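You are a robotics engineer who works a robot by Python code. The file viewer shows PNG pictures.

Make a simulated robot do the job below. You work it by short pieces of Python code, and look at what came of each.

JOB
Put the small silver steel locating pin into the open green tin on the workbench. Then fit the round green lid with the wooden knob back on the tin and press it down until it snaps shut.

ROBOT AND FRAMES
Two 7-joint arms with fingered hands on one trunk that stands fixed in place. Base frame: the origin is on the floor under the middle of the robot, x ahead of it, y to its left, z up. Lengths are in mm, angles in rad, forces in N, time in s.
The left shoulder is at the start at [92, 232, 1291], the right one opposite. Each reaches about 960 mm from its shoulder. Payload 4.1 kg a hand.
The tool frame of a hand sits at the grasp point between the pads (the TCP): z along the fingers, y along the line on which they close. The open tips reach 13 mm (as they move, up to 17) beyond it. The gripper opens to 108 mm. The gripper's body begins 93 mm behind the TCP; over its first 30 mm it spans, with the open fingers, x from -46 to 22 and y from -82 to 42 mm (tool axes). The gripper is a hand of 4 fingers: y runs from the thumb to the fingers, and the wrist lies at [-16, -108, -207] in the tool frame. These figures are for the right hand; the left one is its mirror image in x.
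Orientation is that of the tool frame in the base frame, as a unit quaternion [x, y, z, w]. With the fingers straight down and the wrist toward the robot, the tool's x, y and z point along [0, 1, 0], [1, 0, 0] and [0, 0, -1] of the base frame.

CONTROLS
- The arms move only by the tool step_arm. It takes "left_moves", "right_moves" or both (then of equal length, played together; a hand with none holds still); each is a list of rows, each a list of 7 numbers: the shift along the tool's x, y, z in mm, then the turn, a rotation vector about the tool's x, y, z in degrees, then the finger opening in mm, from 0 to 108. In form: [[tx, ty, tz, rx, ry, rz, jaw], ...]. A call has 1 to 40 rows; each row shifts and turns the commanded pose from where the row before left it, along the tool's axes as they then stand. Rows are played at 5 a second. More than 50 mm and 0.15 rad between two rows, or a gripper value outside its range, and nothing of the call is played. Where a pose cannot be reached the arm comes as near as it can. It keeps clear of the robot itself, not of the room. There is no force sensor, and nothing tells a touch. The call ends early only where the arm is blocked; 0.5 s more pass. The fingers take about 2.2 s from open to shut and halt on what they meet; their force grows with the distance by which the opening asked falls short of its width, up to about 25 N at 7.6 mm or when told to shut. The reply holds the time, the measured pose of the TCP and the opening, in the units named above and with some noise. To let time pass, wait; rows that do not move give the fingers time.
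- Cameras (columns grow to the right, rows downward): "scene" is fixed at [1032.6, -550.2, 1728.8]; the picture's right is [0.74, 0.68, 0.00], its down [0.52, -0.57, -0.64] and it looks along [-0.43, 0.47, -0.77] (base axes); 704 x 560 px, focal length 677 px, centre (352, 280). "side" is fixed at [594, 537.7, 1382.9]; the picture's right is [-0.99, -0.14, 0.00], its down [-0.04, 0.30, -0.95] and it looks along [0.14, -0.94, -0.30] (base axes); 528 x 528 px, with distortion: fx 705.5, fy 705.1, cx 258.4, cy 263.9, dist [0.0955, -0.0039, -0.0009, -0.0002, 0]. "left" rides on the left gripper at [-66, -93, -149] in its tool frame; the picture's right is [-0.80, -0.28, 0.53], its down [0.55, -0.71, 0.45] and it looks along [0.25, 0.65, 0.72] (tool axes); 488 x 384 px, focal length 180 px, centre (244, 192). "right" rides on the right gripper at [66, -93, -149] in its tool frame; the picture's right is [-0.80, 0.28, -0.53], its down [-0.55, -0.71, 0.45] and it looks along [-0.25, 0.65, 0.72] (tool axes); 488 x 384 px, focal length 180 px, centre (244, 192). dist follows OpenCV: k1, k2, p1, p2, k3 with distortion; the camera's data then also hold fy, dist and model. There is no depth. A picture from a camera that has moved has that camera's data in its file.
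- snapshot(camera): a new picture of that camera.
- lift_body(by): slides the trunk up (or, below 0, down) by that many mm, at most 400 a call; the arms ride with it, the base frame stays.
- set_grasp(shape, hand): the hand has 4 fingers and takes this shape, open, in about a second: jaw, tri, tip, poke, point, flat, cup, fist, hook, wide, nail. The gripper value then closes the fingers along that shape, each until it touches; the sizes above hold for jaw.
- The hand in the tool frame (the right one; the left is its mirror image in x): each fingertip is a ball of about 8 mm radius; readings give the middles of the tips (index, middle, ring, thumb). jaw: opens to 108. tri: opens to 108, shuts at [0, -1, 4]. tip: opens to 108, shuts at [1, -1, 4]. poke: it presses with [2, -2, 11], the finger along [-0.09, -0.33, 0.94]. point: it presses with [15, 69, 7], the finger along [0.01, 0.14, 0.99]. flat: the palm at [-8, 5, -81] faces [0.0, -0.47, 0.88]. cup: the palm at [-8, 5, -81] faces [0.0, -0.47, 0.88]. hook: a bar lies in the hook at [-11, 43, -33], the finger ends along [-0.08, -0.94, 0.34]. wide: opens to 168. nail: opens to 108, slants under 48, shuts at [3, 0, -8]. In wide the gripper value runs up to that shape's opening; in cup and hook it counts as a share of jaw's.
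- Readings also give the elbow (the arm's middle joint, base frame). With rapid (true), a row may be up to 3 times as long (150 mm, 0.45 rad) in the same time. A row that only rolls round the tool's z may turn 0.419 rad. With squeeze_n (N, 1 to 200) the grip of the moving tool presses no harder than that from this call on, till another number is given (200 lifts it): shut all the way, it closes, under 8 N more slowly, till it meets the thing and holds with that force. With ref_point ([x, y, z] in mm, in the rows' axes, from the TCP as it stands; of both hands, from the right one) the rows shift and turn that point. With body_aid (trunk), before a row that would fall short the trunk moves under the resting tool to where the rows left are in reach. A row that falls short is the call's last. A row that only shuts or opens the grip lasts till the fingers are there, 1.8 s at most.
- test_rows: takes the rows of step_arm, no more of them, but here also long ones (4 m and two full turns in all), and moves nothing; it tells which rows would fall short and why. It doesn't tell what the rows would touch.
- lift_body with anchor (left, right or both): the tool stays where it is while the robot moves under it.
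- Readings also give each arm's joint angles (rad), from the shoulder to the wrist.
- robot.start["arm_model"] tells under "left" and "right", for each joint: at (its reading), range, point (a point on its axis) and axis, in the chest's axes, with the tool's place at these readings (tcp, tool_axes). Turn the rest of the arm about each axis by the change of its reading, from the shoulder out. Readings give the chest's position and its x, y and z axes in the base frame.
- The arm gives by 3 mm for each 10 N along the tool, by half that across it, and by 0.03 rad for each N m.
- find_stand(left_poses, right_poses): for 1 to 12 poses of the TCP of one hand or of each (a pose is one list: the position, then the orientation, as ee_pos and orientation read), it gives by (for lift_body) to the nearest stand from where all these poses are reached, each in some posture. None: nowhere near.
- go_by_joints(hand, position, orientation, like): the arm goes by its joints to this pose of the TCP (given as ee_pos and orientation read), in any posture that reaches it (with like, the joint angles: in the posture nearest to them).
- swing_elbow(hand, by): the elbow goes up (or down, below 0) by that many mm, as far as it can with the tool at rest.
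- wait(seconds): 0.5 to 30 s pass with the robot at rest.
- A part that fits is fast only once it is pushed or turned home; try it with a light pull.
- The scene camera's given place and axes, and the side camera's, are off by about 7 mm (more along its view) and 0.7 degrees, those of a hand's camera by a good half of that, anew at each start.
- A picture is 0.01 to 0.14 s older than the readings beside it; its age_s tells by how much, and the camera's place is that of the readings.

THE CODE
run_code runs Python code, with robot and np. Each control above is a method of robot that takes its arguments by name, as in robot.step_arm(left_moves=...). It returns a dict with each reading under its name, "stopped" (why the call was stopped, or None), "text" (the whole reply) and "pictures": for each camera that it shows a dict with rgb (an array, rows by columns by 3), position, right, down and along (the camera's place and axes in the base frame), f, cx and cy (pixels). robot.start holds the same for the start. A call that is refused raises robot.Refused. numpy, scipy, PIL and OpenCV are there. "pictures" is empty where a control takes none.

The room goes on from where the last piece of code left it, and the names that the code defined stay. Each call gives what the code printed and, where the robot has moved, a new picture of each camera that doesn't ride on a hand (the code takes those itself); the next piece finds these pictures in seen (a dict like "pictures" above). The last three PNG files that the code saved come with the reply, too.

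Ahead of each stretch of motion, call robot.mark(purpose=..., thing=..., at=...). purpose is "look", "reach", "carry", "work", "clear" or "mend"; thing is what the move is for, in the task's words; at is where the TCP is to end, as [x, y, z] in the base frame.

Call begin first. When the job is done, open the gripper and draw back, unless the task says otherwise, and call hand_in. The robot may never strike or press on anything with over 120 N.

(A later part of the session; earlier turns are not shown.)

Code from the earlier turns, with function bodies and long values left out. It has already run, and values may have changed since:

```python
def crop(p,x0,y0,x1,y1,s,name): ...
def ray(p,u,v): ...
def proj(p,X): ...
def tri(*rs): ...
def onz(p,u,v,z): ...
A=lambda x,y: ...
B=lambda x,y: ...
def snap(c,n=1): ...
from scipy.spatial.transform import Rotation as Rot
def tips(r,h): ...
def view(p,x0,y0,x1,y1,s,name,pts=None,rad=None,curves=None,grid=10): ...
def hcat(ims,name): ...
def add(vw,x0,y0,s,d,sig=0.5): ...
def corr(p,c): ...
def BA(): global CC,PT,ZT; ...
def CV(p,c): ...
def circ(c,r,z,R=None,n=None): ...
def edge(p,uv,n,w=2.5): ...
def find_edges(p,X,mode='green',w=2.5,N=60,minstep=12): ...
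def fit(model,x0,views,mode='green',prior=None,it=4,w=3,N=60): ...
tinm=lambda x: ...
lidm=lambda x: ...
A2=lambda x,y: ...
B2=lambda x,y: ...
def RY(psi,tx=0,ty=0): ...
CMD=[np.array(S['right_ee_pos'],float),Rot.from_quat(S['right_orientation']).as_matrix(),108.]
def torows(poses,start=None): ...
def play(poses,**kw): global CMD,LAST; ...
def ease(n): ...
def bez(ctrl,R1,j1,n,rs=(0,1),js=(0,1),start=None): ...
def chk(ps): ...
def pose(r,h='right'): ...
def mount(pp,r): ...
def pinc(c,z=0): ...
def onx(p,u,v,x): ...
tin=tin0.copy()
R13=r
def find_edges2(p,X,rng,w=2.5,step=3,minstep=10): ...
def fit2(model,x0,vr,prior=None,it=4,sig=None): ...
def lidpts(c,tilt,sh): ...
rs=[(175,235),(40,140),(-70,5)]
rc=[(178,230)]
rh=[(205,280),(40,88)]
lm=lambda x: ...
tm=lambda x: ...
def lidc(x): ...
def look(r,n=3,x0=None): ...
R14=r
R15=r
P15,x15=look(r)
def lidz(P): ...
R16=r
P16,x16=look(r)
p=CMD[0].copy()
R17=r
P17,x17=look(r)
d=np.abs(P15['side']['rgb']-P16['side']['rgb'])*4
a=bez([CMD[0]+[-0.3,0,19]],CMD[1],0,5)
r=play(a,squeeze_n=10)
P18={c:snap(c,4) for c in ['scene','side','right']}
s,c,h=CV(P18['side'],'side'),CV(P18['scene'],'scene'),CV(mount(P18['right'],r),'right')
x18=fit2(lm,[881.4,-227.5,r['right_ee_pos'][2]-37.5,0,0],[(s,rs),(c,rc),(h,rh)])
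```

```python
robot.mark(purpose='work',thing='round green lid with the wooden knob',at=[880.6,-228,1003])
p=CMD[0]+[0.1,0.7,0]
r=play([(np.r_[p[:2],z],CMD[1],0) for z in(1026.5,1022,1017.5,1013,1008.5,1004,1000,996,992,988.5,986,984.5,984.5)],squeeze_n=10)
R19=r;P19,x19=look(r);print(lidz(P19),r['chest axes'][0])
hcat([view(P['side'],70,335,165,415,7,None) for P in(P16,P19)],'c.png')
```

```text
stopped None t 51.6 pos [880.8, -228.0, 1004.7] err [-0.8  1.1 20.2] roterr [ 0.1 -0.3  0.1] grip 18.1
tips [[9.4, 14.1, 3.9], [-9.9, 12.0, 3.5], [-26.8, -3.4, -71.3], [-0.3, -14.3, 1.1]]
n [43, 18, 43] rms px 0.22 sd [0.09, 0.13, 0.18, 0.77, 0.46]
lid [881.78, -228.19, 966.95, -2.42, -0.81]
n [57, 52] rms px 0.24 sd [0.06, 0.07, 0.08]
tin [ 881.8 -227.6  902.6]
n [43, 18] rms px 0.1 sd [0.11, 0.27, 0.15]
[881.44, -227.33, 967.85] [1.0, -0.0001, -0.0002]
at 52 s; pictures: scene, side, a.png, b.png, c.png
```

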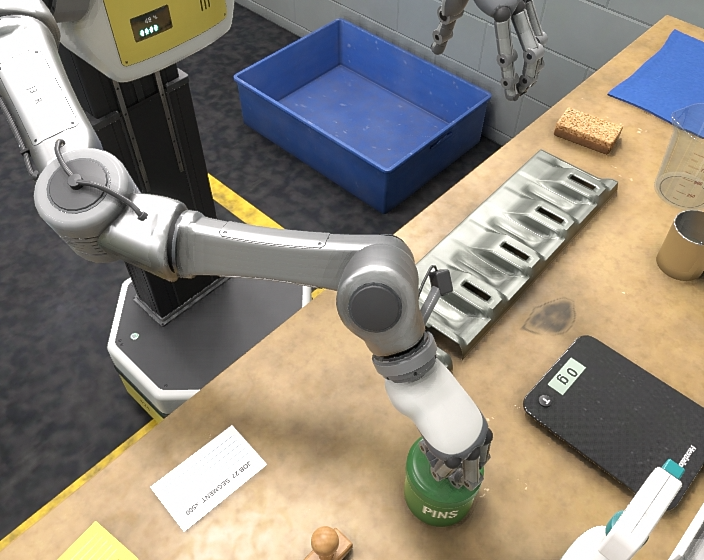

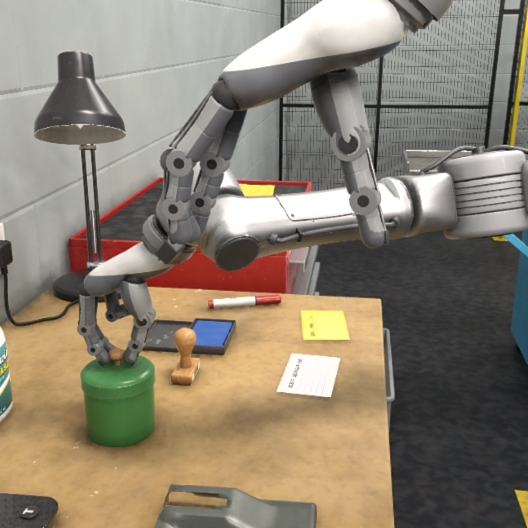

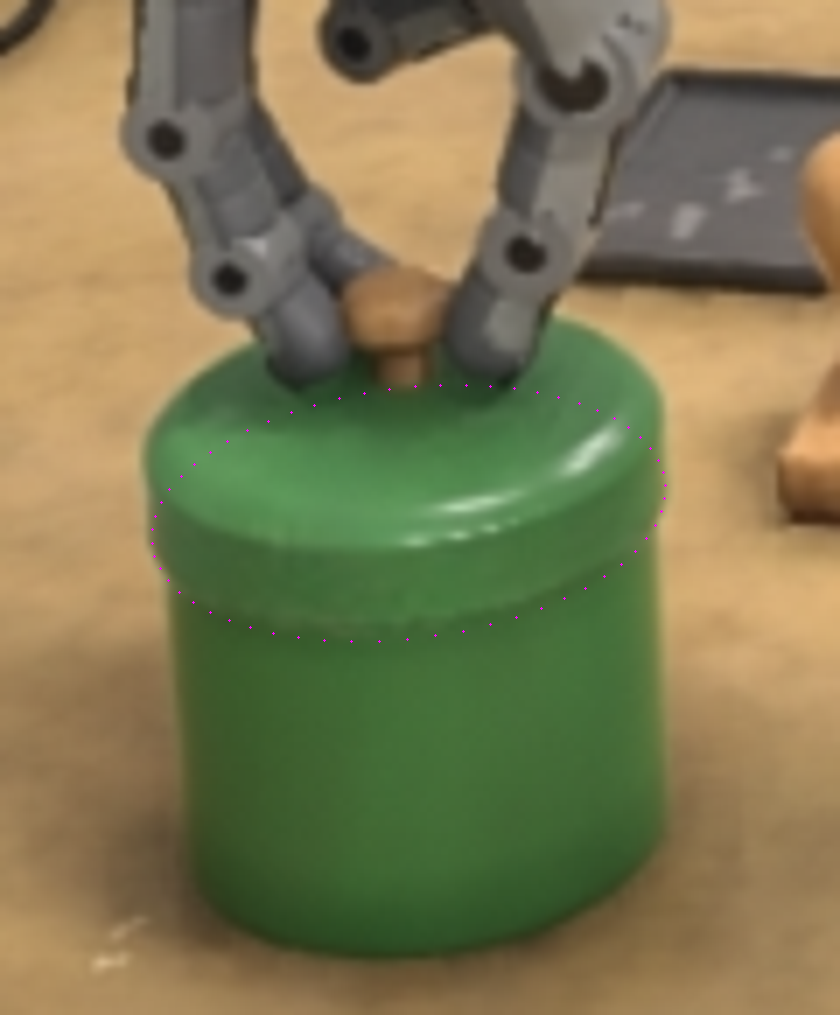

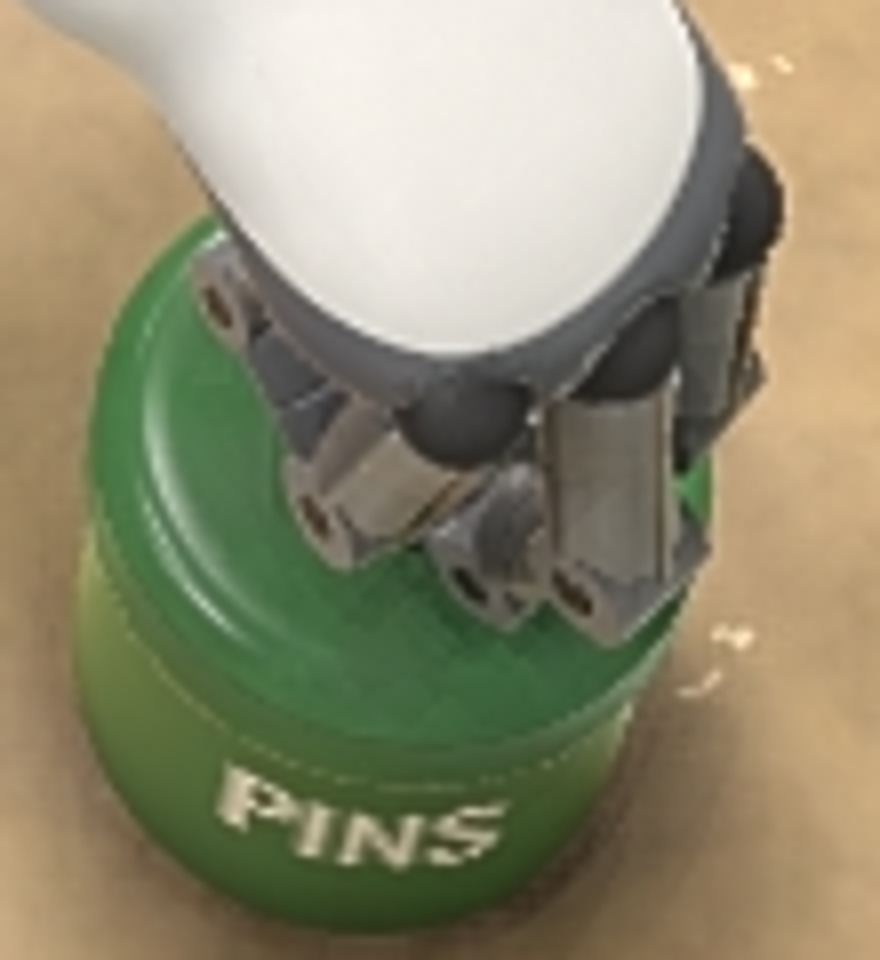

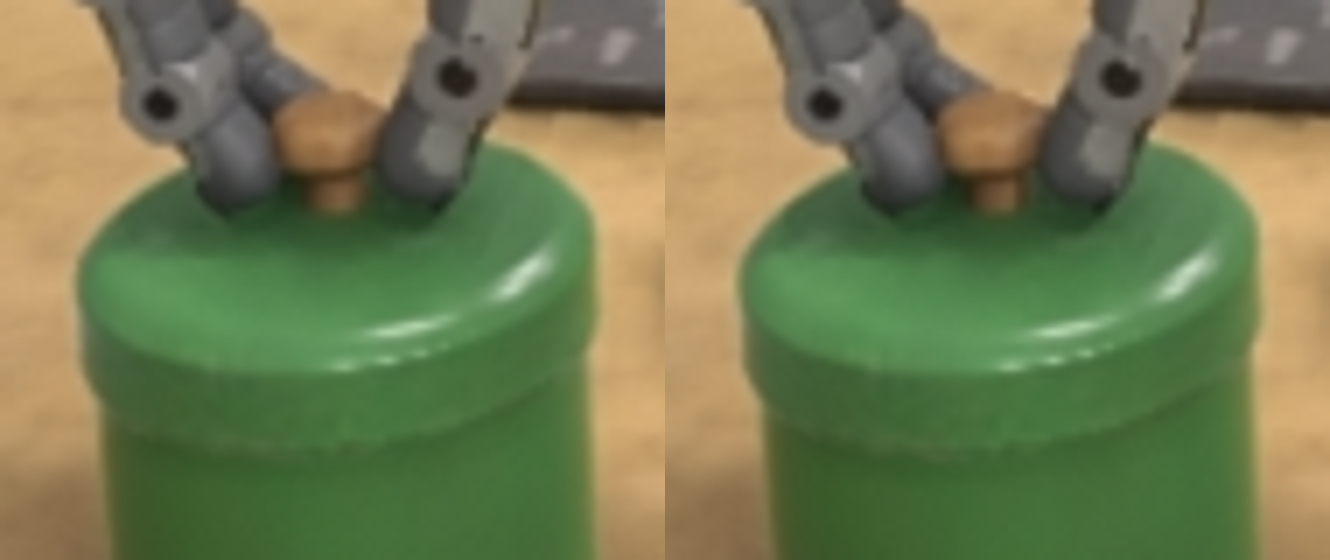

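```python
p=CMD[0].copy()
r=play([(np.r_[p[:2],z],CMD[1],0) for z in(982.5,980.5,978.5,978.5,978.5)],squeeze_n=10)
R20=r;P20,x20=look(r);print(lidz(P20),r['chest axes'][0],r['right_joint angles'])
hcat([view(P['side'],70,335,165,415,7,None) for P in(P19,P20)],'c.png')
```

```text
stopped None t 53.1 pos [880.7, -227.7, 1004.7] err [-0.9  1.4 26.2] roterr [ 0.2 -0.4  0.1] grip 18.7
tips [[9.4, 14.1, 3.9], [-9.9, 12.0, 3.5], [-26.8, -3.4, -71.3], [-0.3, -14.3, 1.1]]
n [43, 18, 43] rms px 0.23 sd [0.09, 0.14, 0.18, 0.73, 0.45]
lid [881.92, -228.07, 966.99, -2.42, -0.76]
n [57, 52] rms px 0.25 sd [0.06, 0.07, 0.08]
tin [ 881.8 -227.4  902.7]
n [43, 18] rms px 0.1 sd [0.11, 0.27, 0.15]
[881.54, -227.19, 967.83] [1.0, -0.0001, 0.0013] [1.208, 0.571, -1.014, 0.993, 0.805, -1.094, 0.853]
at 53 s; pictures: scene, side, a.png, b.png, c.png
```

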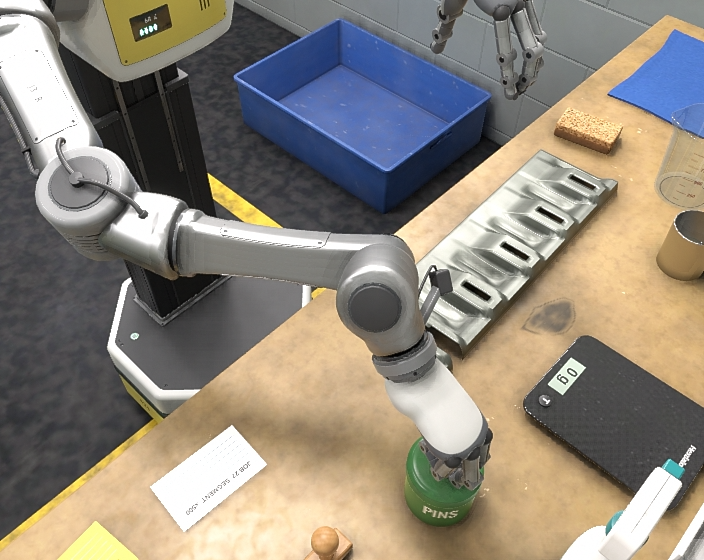

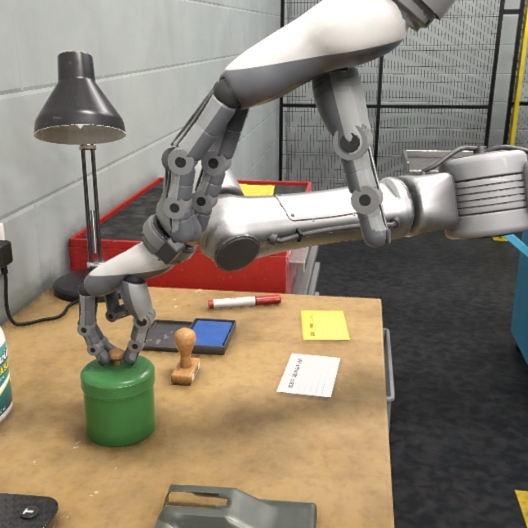

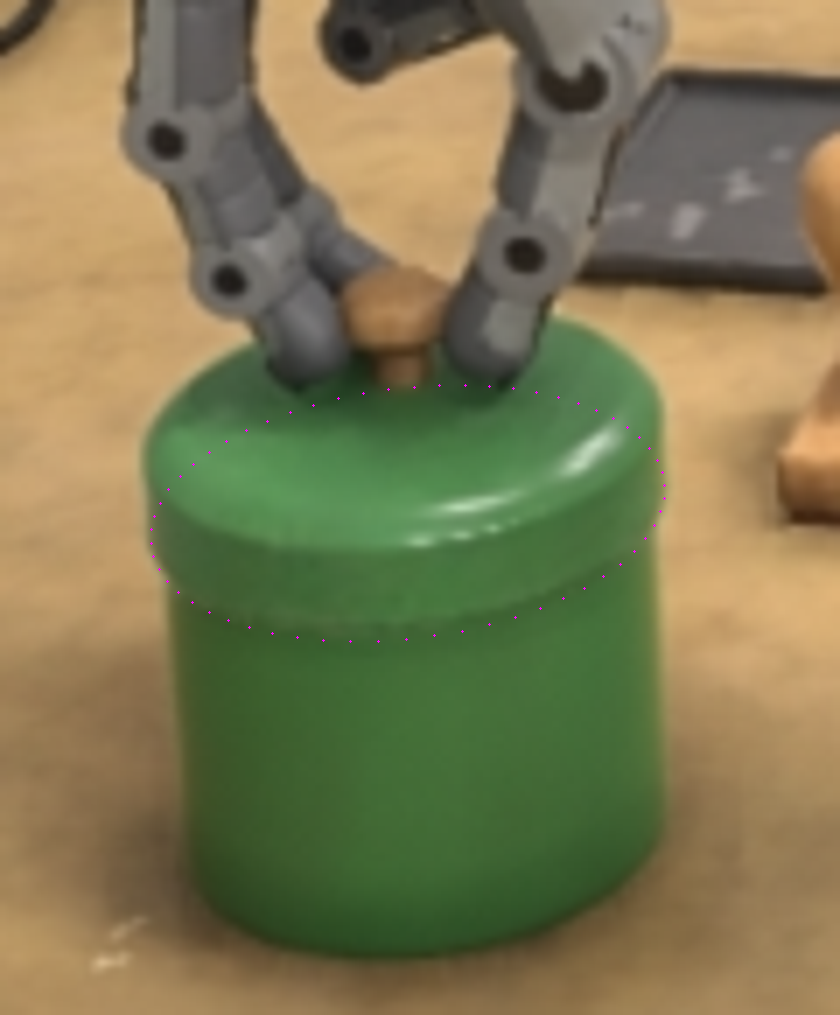

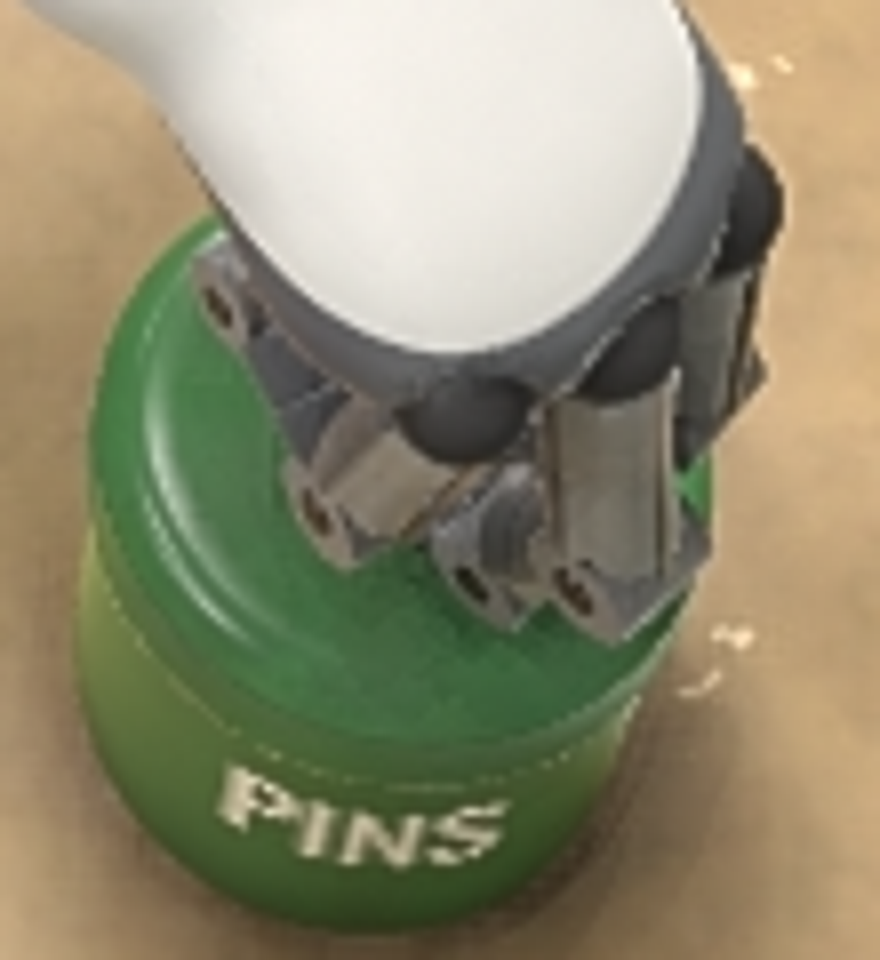

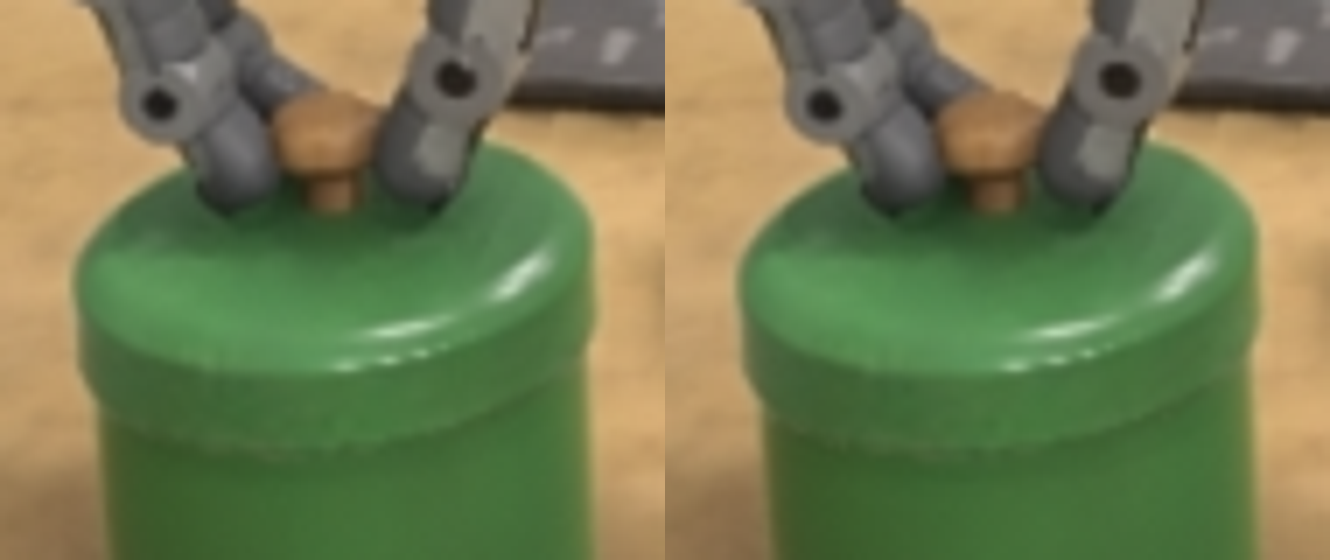

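```python
def both(P):
    s,c=CV(P['side'],'side'),CV(P['scene'],'scene')
    l=np.array(lidz(P))
    t=fit2(lambda x:tinm([x[0],x[1],42.8,x[2]+78.5,x[2]]),[*tin[:2],903],[(s,[(0,170)]),(c,[(25,180)])])
    print('lid',l.tolist(),'tin',np.round(t,2).tolist(),'diff',np.round(l-t,2).tolist());return l,t
both(P15);both(P16);both(P19);both(P20)
robot.mark(purpose='work',thing='round green lid with the wooden knob',at=[880.6,-228,1006.5])
p=CMD[0].copy()
r=play([(np.r_[p[:2],z],CMD[1],0) for z in(981,985,990,995,999,1002,1003.5,1004.5,1005.3,1006)],squeeze_n=10)
R21=r;P21={c:snap(c,5) for c in ['scene','side']};both(P21);print(r['chest axes'][0])
hcat([view(P['side'],70,335,165,455,7,None) for P in(P20,P21)],'c.png')
```

```text
n [43, 18] rms px 0.11 sd [0.11, 0.28, 0.15]
n [57, 52] rms px 0.25 sd [0.07, 0.07, 0.08]
lid [880.92, -227.59, 967.85] tin [881.3, -227.58, 902.75] diff [-0.38, -0.01, 65.1]
n [43, 18] rms px 0.1 sd [0.11, 0.28, 0.16]
n [57, 52] rms px 0.26 sd [0.07, 0.07, 0.08]
lid [881.04, -227.49, 967.85] tin [881.38, -227.55, 902.69] diff [-0.34, 0.06, 65.16]
n [43, 18] rms px 0.1 sd [0.11, 0.27, 0.15]
n [57, 52] rms px 0.24 sd [0.06, 0.07, 0.08]
lid [881.44, -227.33, 967.85] tin [881.77, -227.58, 902.64] diff [-0.33, 0.25, 65.21]
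n [43, 18] rms px 0.1 sd [0.11, 0.27, 0.15]
n [57, 52] rms px 0.25 sd [0.06, 0.07, 0.08]
lid [881.54, -227.19, 967.83] tin [881.82, -227.4, 902.67] diff [-0.28, 0.21, 65.16]
stopped None t 55.6 pos [880.2, -228.2, 1006.8] err [-1.4  0.9  0.8] roterr [-0.1  0.1  0.1] grip 15.8
tips [[9.2, 15.3, 3.8], [-10.3, 13.5, 3.0], [-26.8, -3.4, -71.3], [-0.7, -15.4, 3.4]]
n [43, 18] rms px 0.12 sd [0.11, 0.29, 0.16]
n [57, 52] rms px 0.23 sd [0.07, 0.07, 0.08]
lid [881.02, -227.06, 969.39] tin [882.04, -227.28, 902.79] diff [-1.02, 0.22, 66.6]
[1.0, 0.0001, -0.0053]
at 56 s; pictures: scene, side, c.png
```

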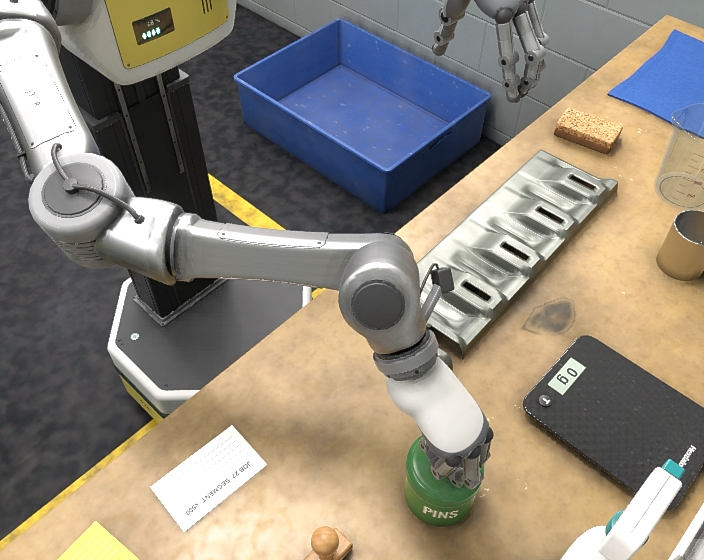

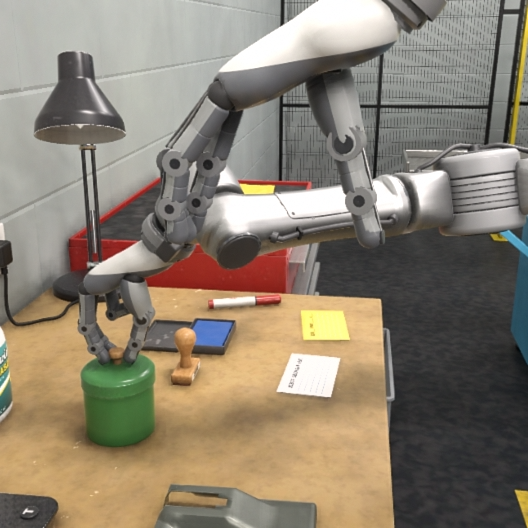

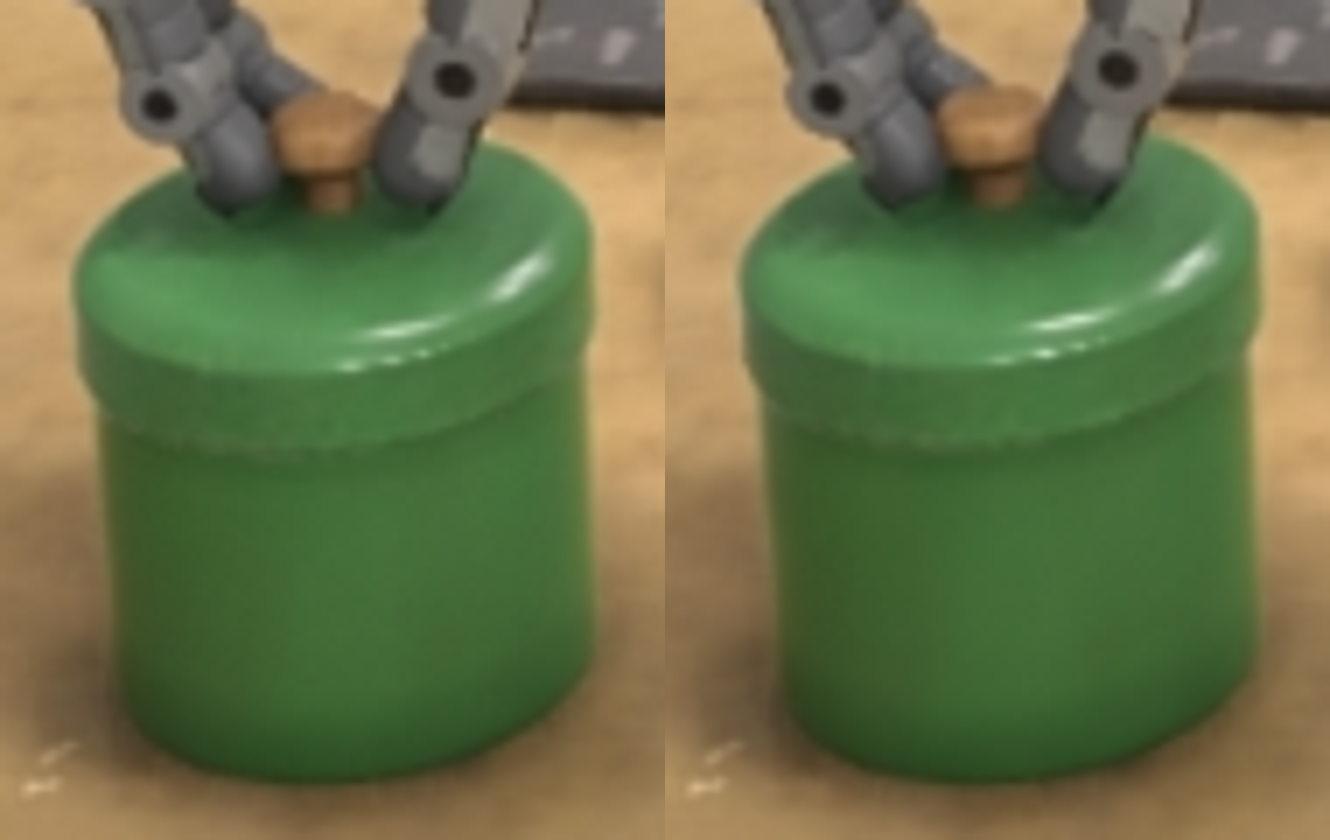

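```python
robot.mark(purpose='mend',thing='round green lid with the wooden knob',at=[881,-228.2,1046])
a=bez([CMD[0]+[0.5,0,40]],CMD[1],0,7)
r=play(a,squeeze_n=10)
R22=r;P22={c:snap(c,5) for c in ['scene','side','right']}
s,c,h=CV(P22['side'],'side'),CV(P22['scene'],'scene'),CV(mount(P22['right'],r),'right')
x22=fit2(lm,[881.4,-227.5,r['right_ee_pos'][2]-37.5,0,0],[(s,[(175,235),(60,140),(-70,-20)]),(c,rc),(h,rh)]);print('all',x22)
print('fixed',fit2(lm,x22,[(s,[(175,235),(60,140),(-70,-20)]),(c,rc)]))
print('tin',fit2(tm,[*tin[:2],903],[(s,[(0,170)]),(c,[(25,180)])]))
view(s,60,300,180,455,7,'a.png',curves=lidc(x22)[:1]);view(c,390,400,505,530,8,'b.png');view(h,150,170,300,320,7,'c.png')
```

```text
stopped None t 57.4 pos [881.0, -228.7, 1048.2] err [-1.1  0.4  2.2] roterr [-0.1  0.1  0.1] grip 15.3
tips [[9.2, 15.3, 3.8], [-10.3, 13.5, 3.0], [-26.8, -3.4, -71.3], [-0.7, -15.4, 3.4]]
n [65, 18, 43] rms px 0.24 sd [0.08, 0.13, 0.1, 0.19, 0.19]
all [ 882.6 -229.2 1009.9   -1.4   -0.1]
n [65, 18] rms px 0.12 sd [0.12, 0.28, 0.14, 0.19, 0.19]
fixed [ 882.5 -229.2 1009.9   -1.4   -0.2]
n [57, 52] rms px 0.24 sd [0.07, 0.07, 0.08]
tin [ 882.  -227.3  902.8]
at 57 s; pictures: scene, side, a.png, b.png, c.png
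```

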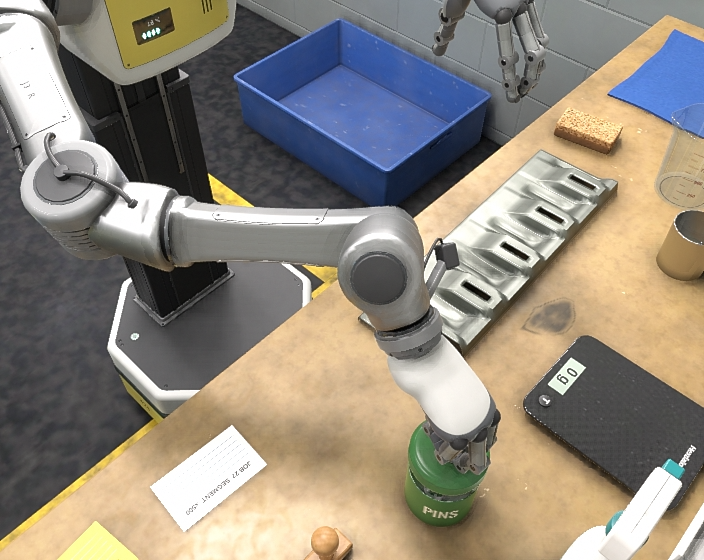

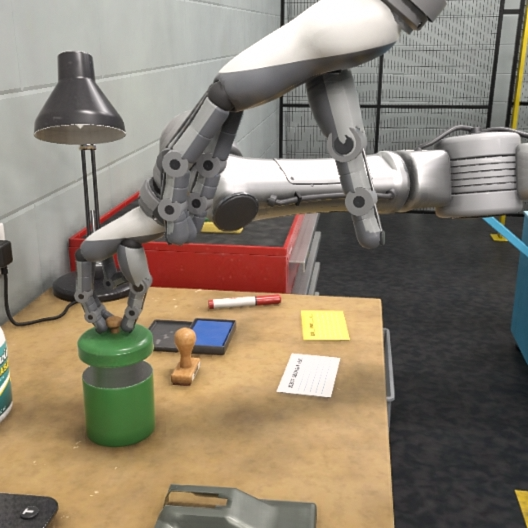

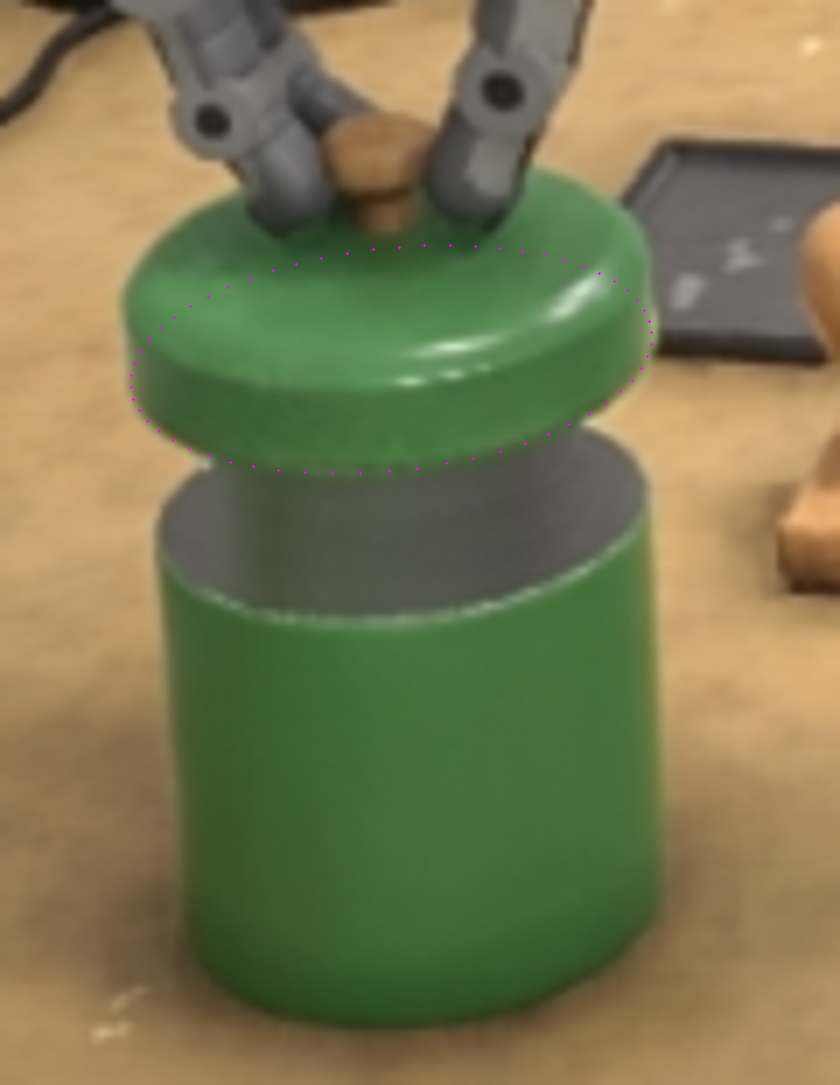

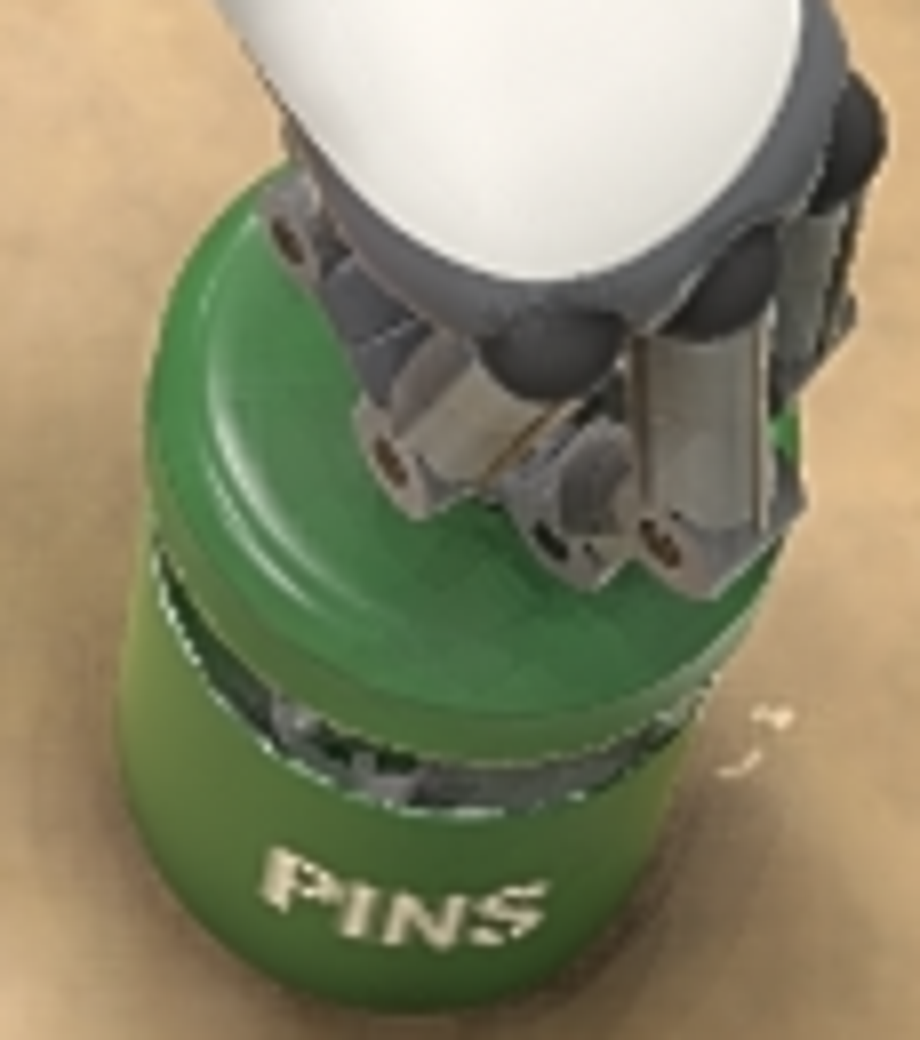

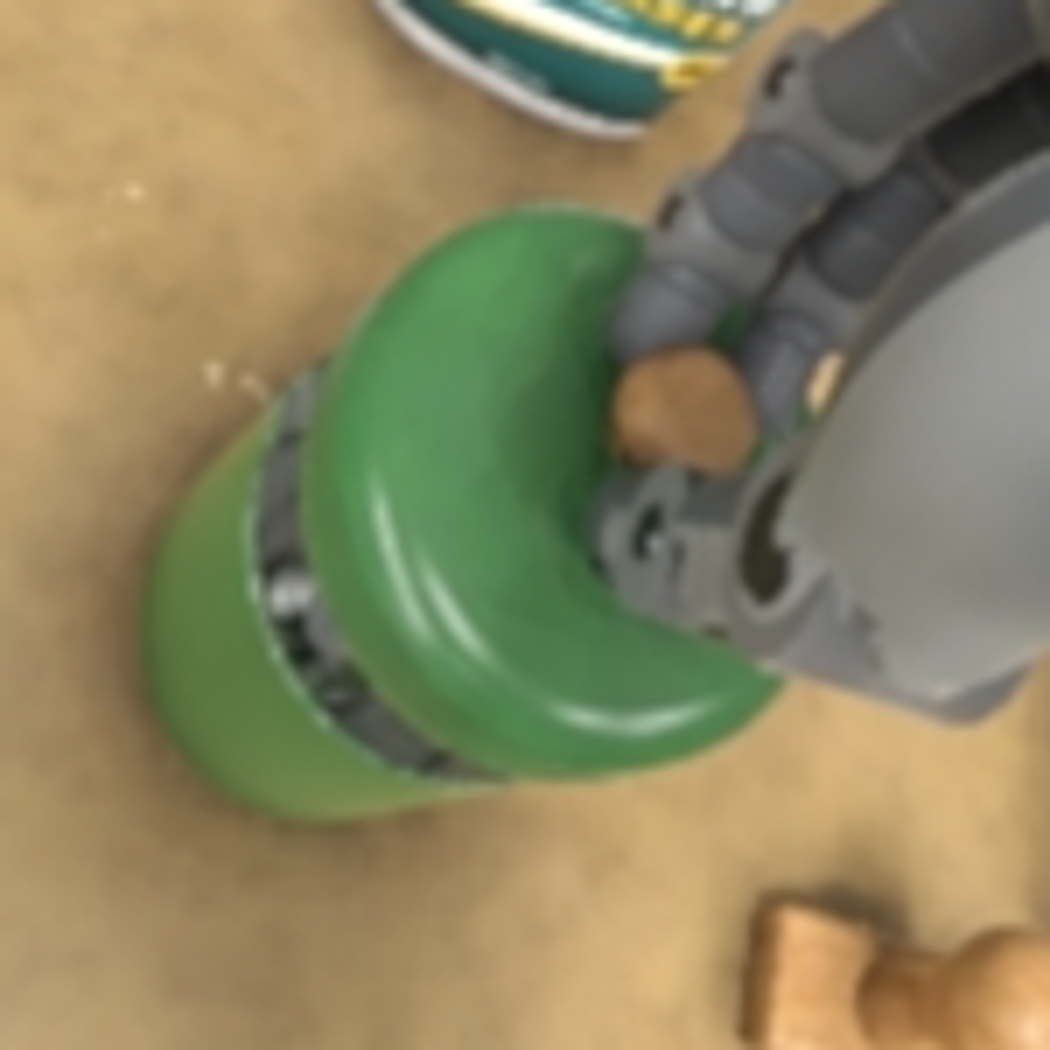

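```python
robot.mark(purpose='carry',thing='round green lid with the wooden knob',at=[880.6,-227.8,1006])
Rn=Rot.from_euler('x',1.2,degrees=True).as_matrix()@CMD[1]
p=CMD[0]+[-0.6,0.9,0]
r=play([(np.r_[p[:2],z],Rn,0) for z in(1043,1037,1030,1023,1018,1013,1009,1006.5,1005.3)],squeeze_n=10)
R23=r;P23={c:snap(c,5) for c in ['scene','side']};both(P23);print(r['chest axes'][0])
```

```text
stopped None t 59.6 pos [880.1, -226.0, 1005.9] err [-1.4  2.2  0.6] roterr [-0.1  0.1  0.1] grip 15.3
tips [[9.2, 15.3, 3.8], [-10.3, 13.5, 3.0], [-26.8, -3.4, -71.3], [-0.7, -15.4, 3.4]]
n [43, 18] rms px 0.11 sd [0.11, 0.28, 0.16]
n [57, 52] rms px 0.23 sd [0.07, 0.07, 0.08]
lid [881.96, -226.8, 969.35] tin [882.05, -227.27, 902.8] diff [-0.09, 0.47, 66.55]
[1.0, -0.0001, -0.0051]
at 60 s; pictures: scene, side
```

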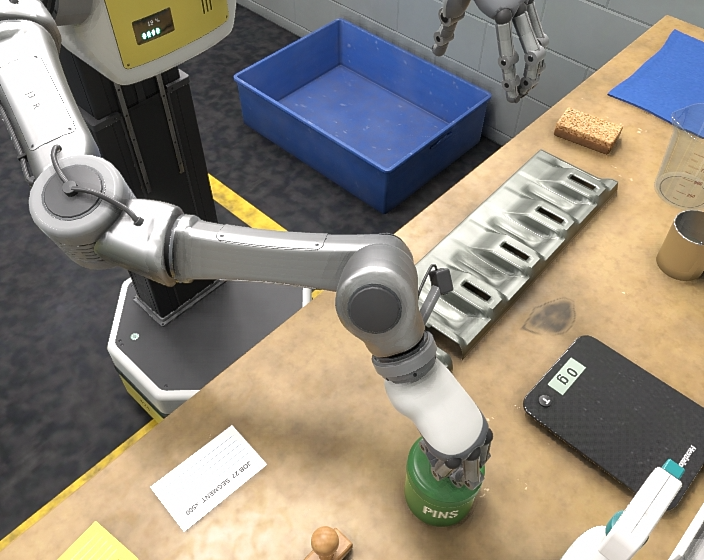

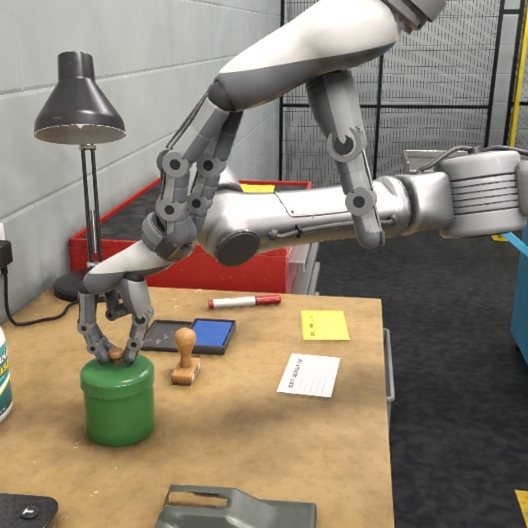

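```python
import io,contextlib
def quiet_both(P):
    with contextlib.redirect_stdout(io.StringIO()): l,t=both(P)
    print('   lid',l.tolist(),'tin',np.round(t,2).tolist(),'diff',np.round(l-t,2).tolist());return l,t
robot.mark(purpose='work',thing='round green lid with the wooden knob',at=[880.6,-227,1004.5])
p=CMD[0].copy();PP=[]
for zs in[(1004,1003),(1001.5,1000),(997.5,995)]:
    r=play([(np.r_[p[:2],z],CMD[1],0) for z in zs],squeeze_n=10)
    P={c:snap(c,5) for c in ['scene','side']};quiet_both(P);print('   pitch',r['chest axes'][0][2]);PP.append(P)
R24=r
hcat([view(P['side'],75,340,162,410,5,None) for P in [P23]+PP],'c.png')
```

```text
stopped None t 60.4 pos [880.0, -226.8, 1004.4] err [-1.5  1.4  1.4] roterr [ 0.  -0.   0.1] grip 15.4
tips [[9.2, 15.3, 3.8], [-10.3, 13.5, 3.0], [-26.8, -3.4, -71.3], [-0.7, -15.4, 3.4]]
   lid [881.74, -227.18, 967.92] tin [882.06, -227.22, 902.8] diff [-0.32, 0.04, 65.12]
   pitch -0.0048
stopped None t 61.0 pos [880.1, -226.9, 1004.2] err [-1.4  1.3  4.2] roterr [ 0.1 -0.1  0.1] grip 15.7
tips [[9.2, 15.3, 3.8], [-10.3, 13.5, 3.0], [-26.8, -3.4, -71.3], [-0.7, -15.4, 3.4]]
   lid [881.71, -227.17, 967.83] tin [882.05, -227.2, 902.79] diff [-0.34, 0.03, 65.04]
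   pitch -0.0043
stopped None t 61.7 pos [880.1, -226.7, 1004.1] err [-1.4  1.5  9.1] roterr [ 0.2 -0.2  0.1] grip 15.9
tips [[9.2, 15.3, 3.8], [-10.3, 13.5, 3.0], [-26.8, -3.4, -71.3], [-0.4, -15.1, 2.3]]
   lid [881.71, -226.97, 967.89] tin [882.04, -227.11, 902.76] diff [-0.33, 0.14, 65.13]
   pitch -0.003
at 62 s; pictures: scene, side, c.png
```

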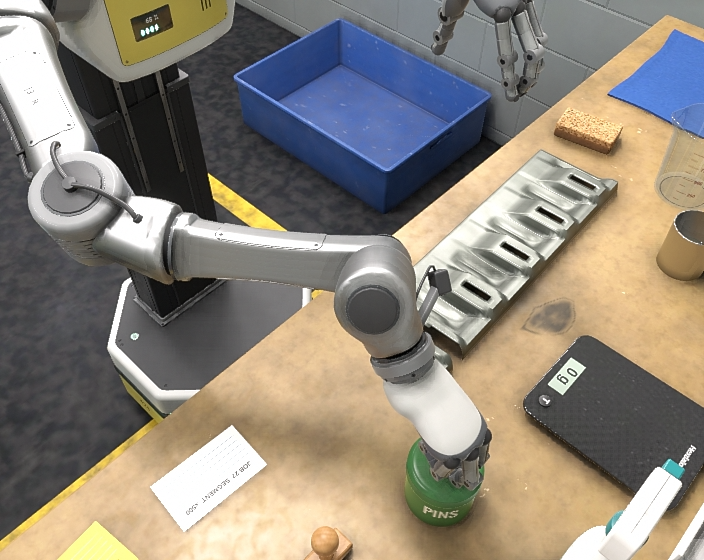

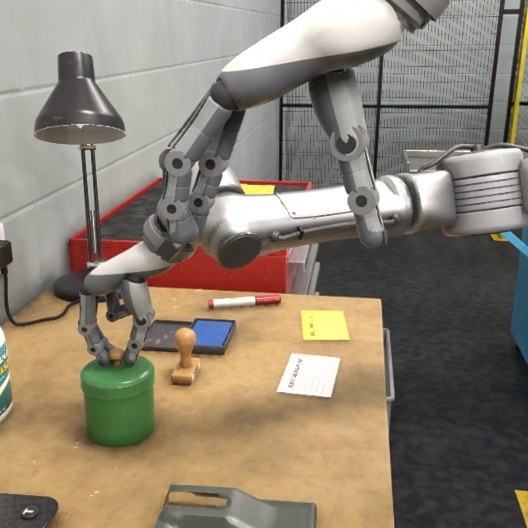

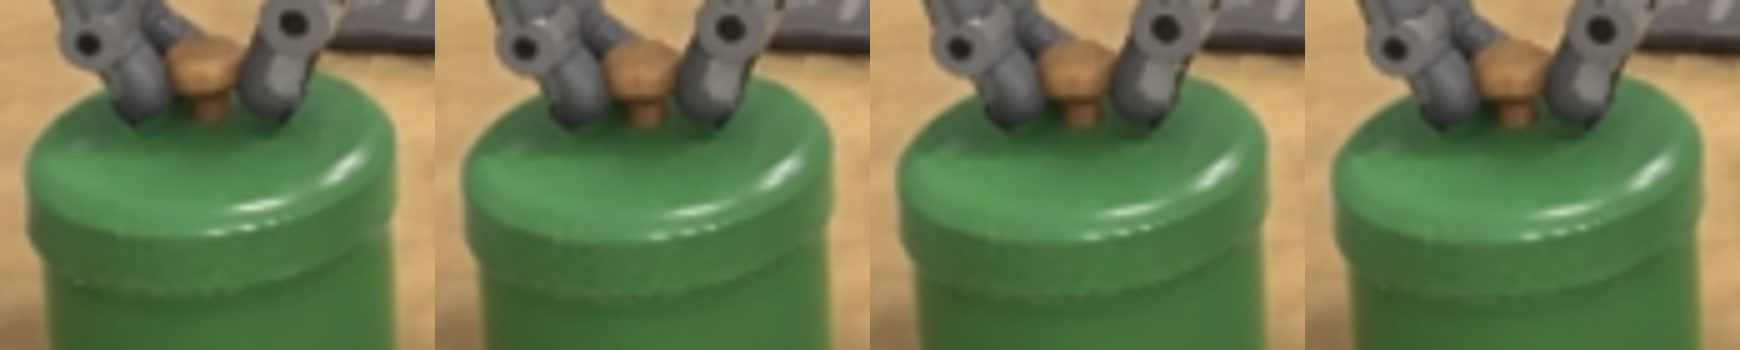

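```python
robot.mark(purpose='clear',thing='round green lid with the wooden knob',at=[880.2,-226.8,1009.5])
p=CMD[0].copy()
r=play([(np.r_[p[:2],z],CMD[1],0) for z in(998,1001,1002.3)]+[(np.r_[p[:2],1002.3],CMD[1],29)],squeeze_n=10)
P={c:snap(c,5) for c in ['scene','side']};quiet_both(P);print(r['chest axes'][0][2])
T=np.array(r['right_fingertips'])
if T[3,1]<-18.5 and min(T[0,1],T[1,1])>17:
    r=play([(np.r_[p[:2],z],CMD[1],29) for z in(1005,1008.5)])
R25=r;P25={c:snap(c,5) for c in ['scene','side','right']};l,t=quiet_both(P25)
print(tips(r,'right'))
hcat([view(P_['side'],75,335,162,410,7,None) for P_ in [P,P25]],'a.png')
view(P25['right'],200,190,290,280,9,'b.png')
```

```text
stopped None t 63.8 pos [879.9, -226.7, 1003.8] err [-1.6  1.5  1.5] roterr [ 0.1 -0.1  0.1] grip 31.7
tips [[10.6, 26.6, 5.0], [-8.4, 22.8, 3.0], [-27.7, -8.3, -61.0], [-1.1, -24.2, 2.7]]
   lid [881.83, -227.14, 967.75] tin [882.12, -227.06, 902.78] diff [-0.29, -0.08, 64.97]
-0.0045
stopped None t 64.7 pos [880.7, -227.6, 1008.8] err [-0.8  0.6  0.3] roterr [0.1 0.1 0.1] grip 27.6
tips [[9.4, 23.2, 4.9], [-8.7, 24.2, 5.3], [-27.4, -7.3, -60.3], [-0.9, -23.1, 2.8]]
   lid [881.84, -227.14, 967.75] tin [882.14, -227.09, 902.8] diff [-0.3, -0.05, 64.95]
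[[ 905.  -221.4 1004. ]
 [ 903.5 -239.4 1003.2]
 [ 869.8 -255.1 1068.5]
 [ 857.7 -225.3 1006.1]]
at 65 s; pictures: scene, side, a.png, b.png
```

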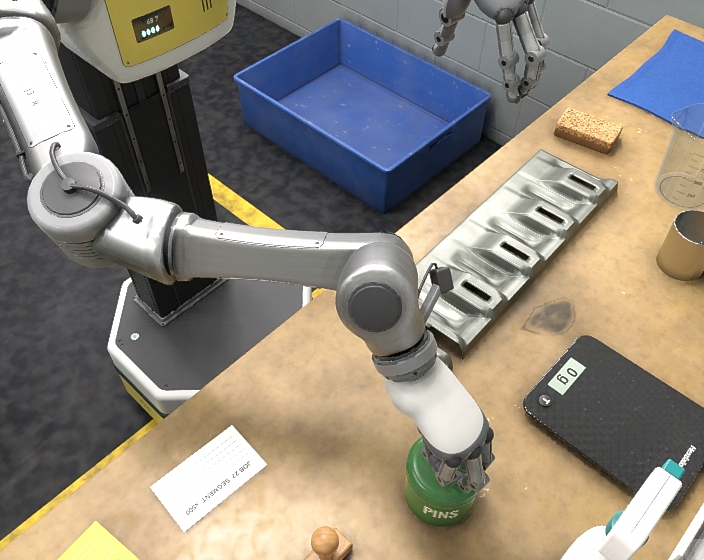

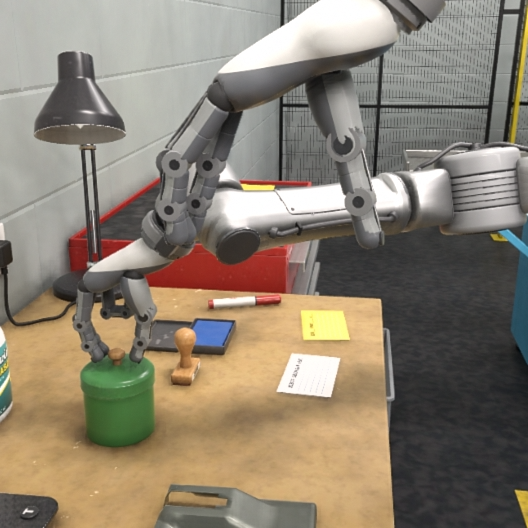

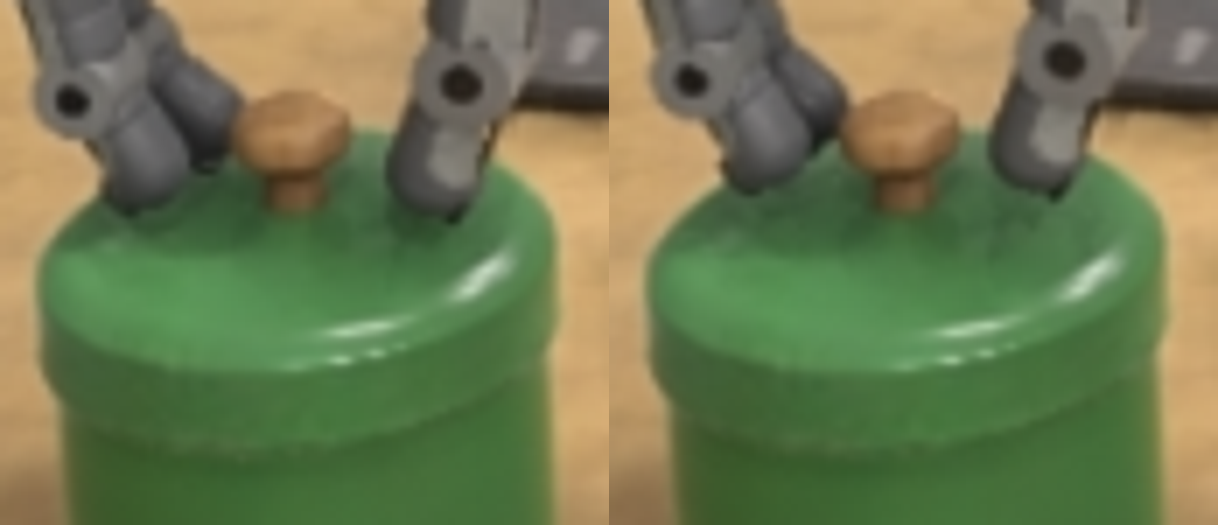

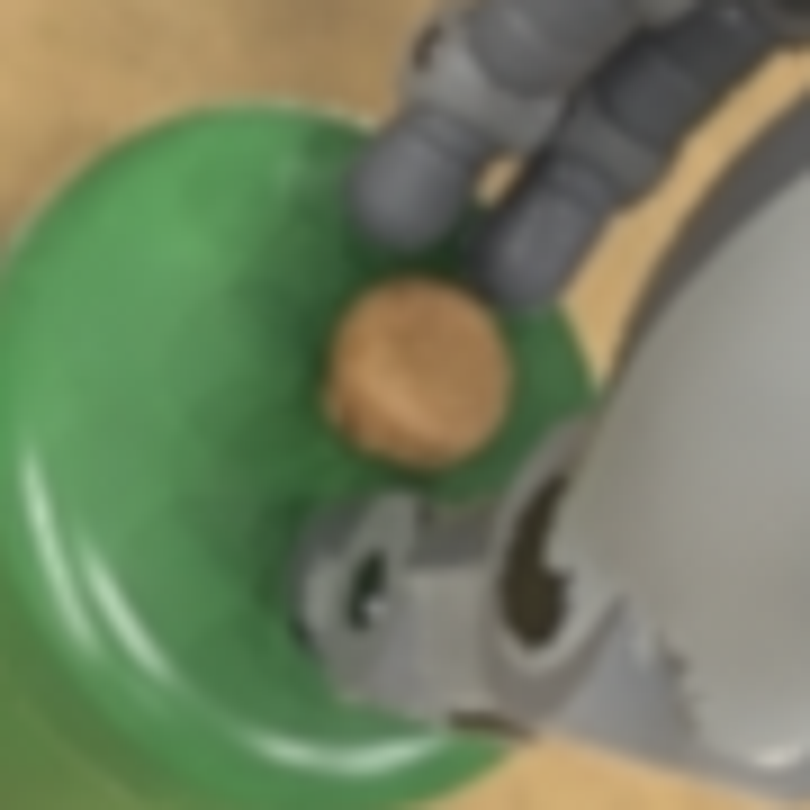

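```python
robot.mark(purpose='work',thing='round green lid with the wooden knob',at=[888,-228,1009])
p=CMD[0].copy();u=np.array([0.997,-0.075,0])
r=play([(p+u*d,CMD[1],29) for d in(2.5,5,6.5,7.4)])
R26=r;P26={c:snap(c,5) for c in ['scene','side','right']};l,t=quiet_both(P26)
hcat([view(P_['side'],75,335,162,450,7,None) for P_ in [P25,P26]],'a.png')
d=128+(P26['side']['rgb']-P25['side']['rgb'])*2
view(dict(P26['side'],rgb=d),70,330,170,455,7,'b.png')
```

```text
stopped None t 65.8 pos [887.4, -226.4, 1009.6] err [-1.5  2.4  1.1] roterr [0.1 0.1 0.1] grip 28.0
tips [[9.4, 23.2, 4.9], [-9.3, 22.8, 4.2], [-27.4, -7.3, -60.3], [-0.7, -25.4, 2.9]]
   lid [881.86, -227.23, 967.75] tin [882.09, -227.09, 902.79] diff [-0.23, -0.14, 64.96]
at 66 s; pictures: scene, side, a.png, b.png
```

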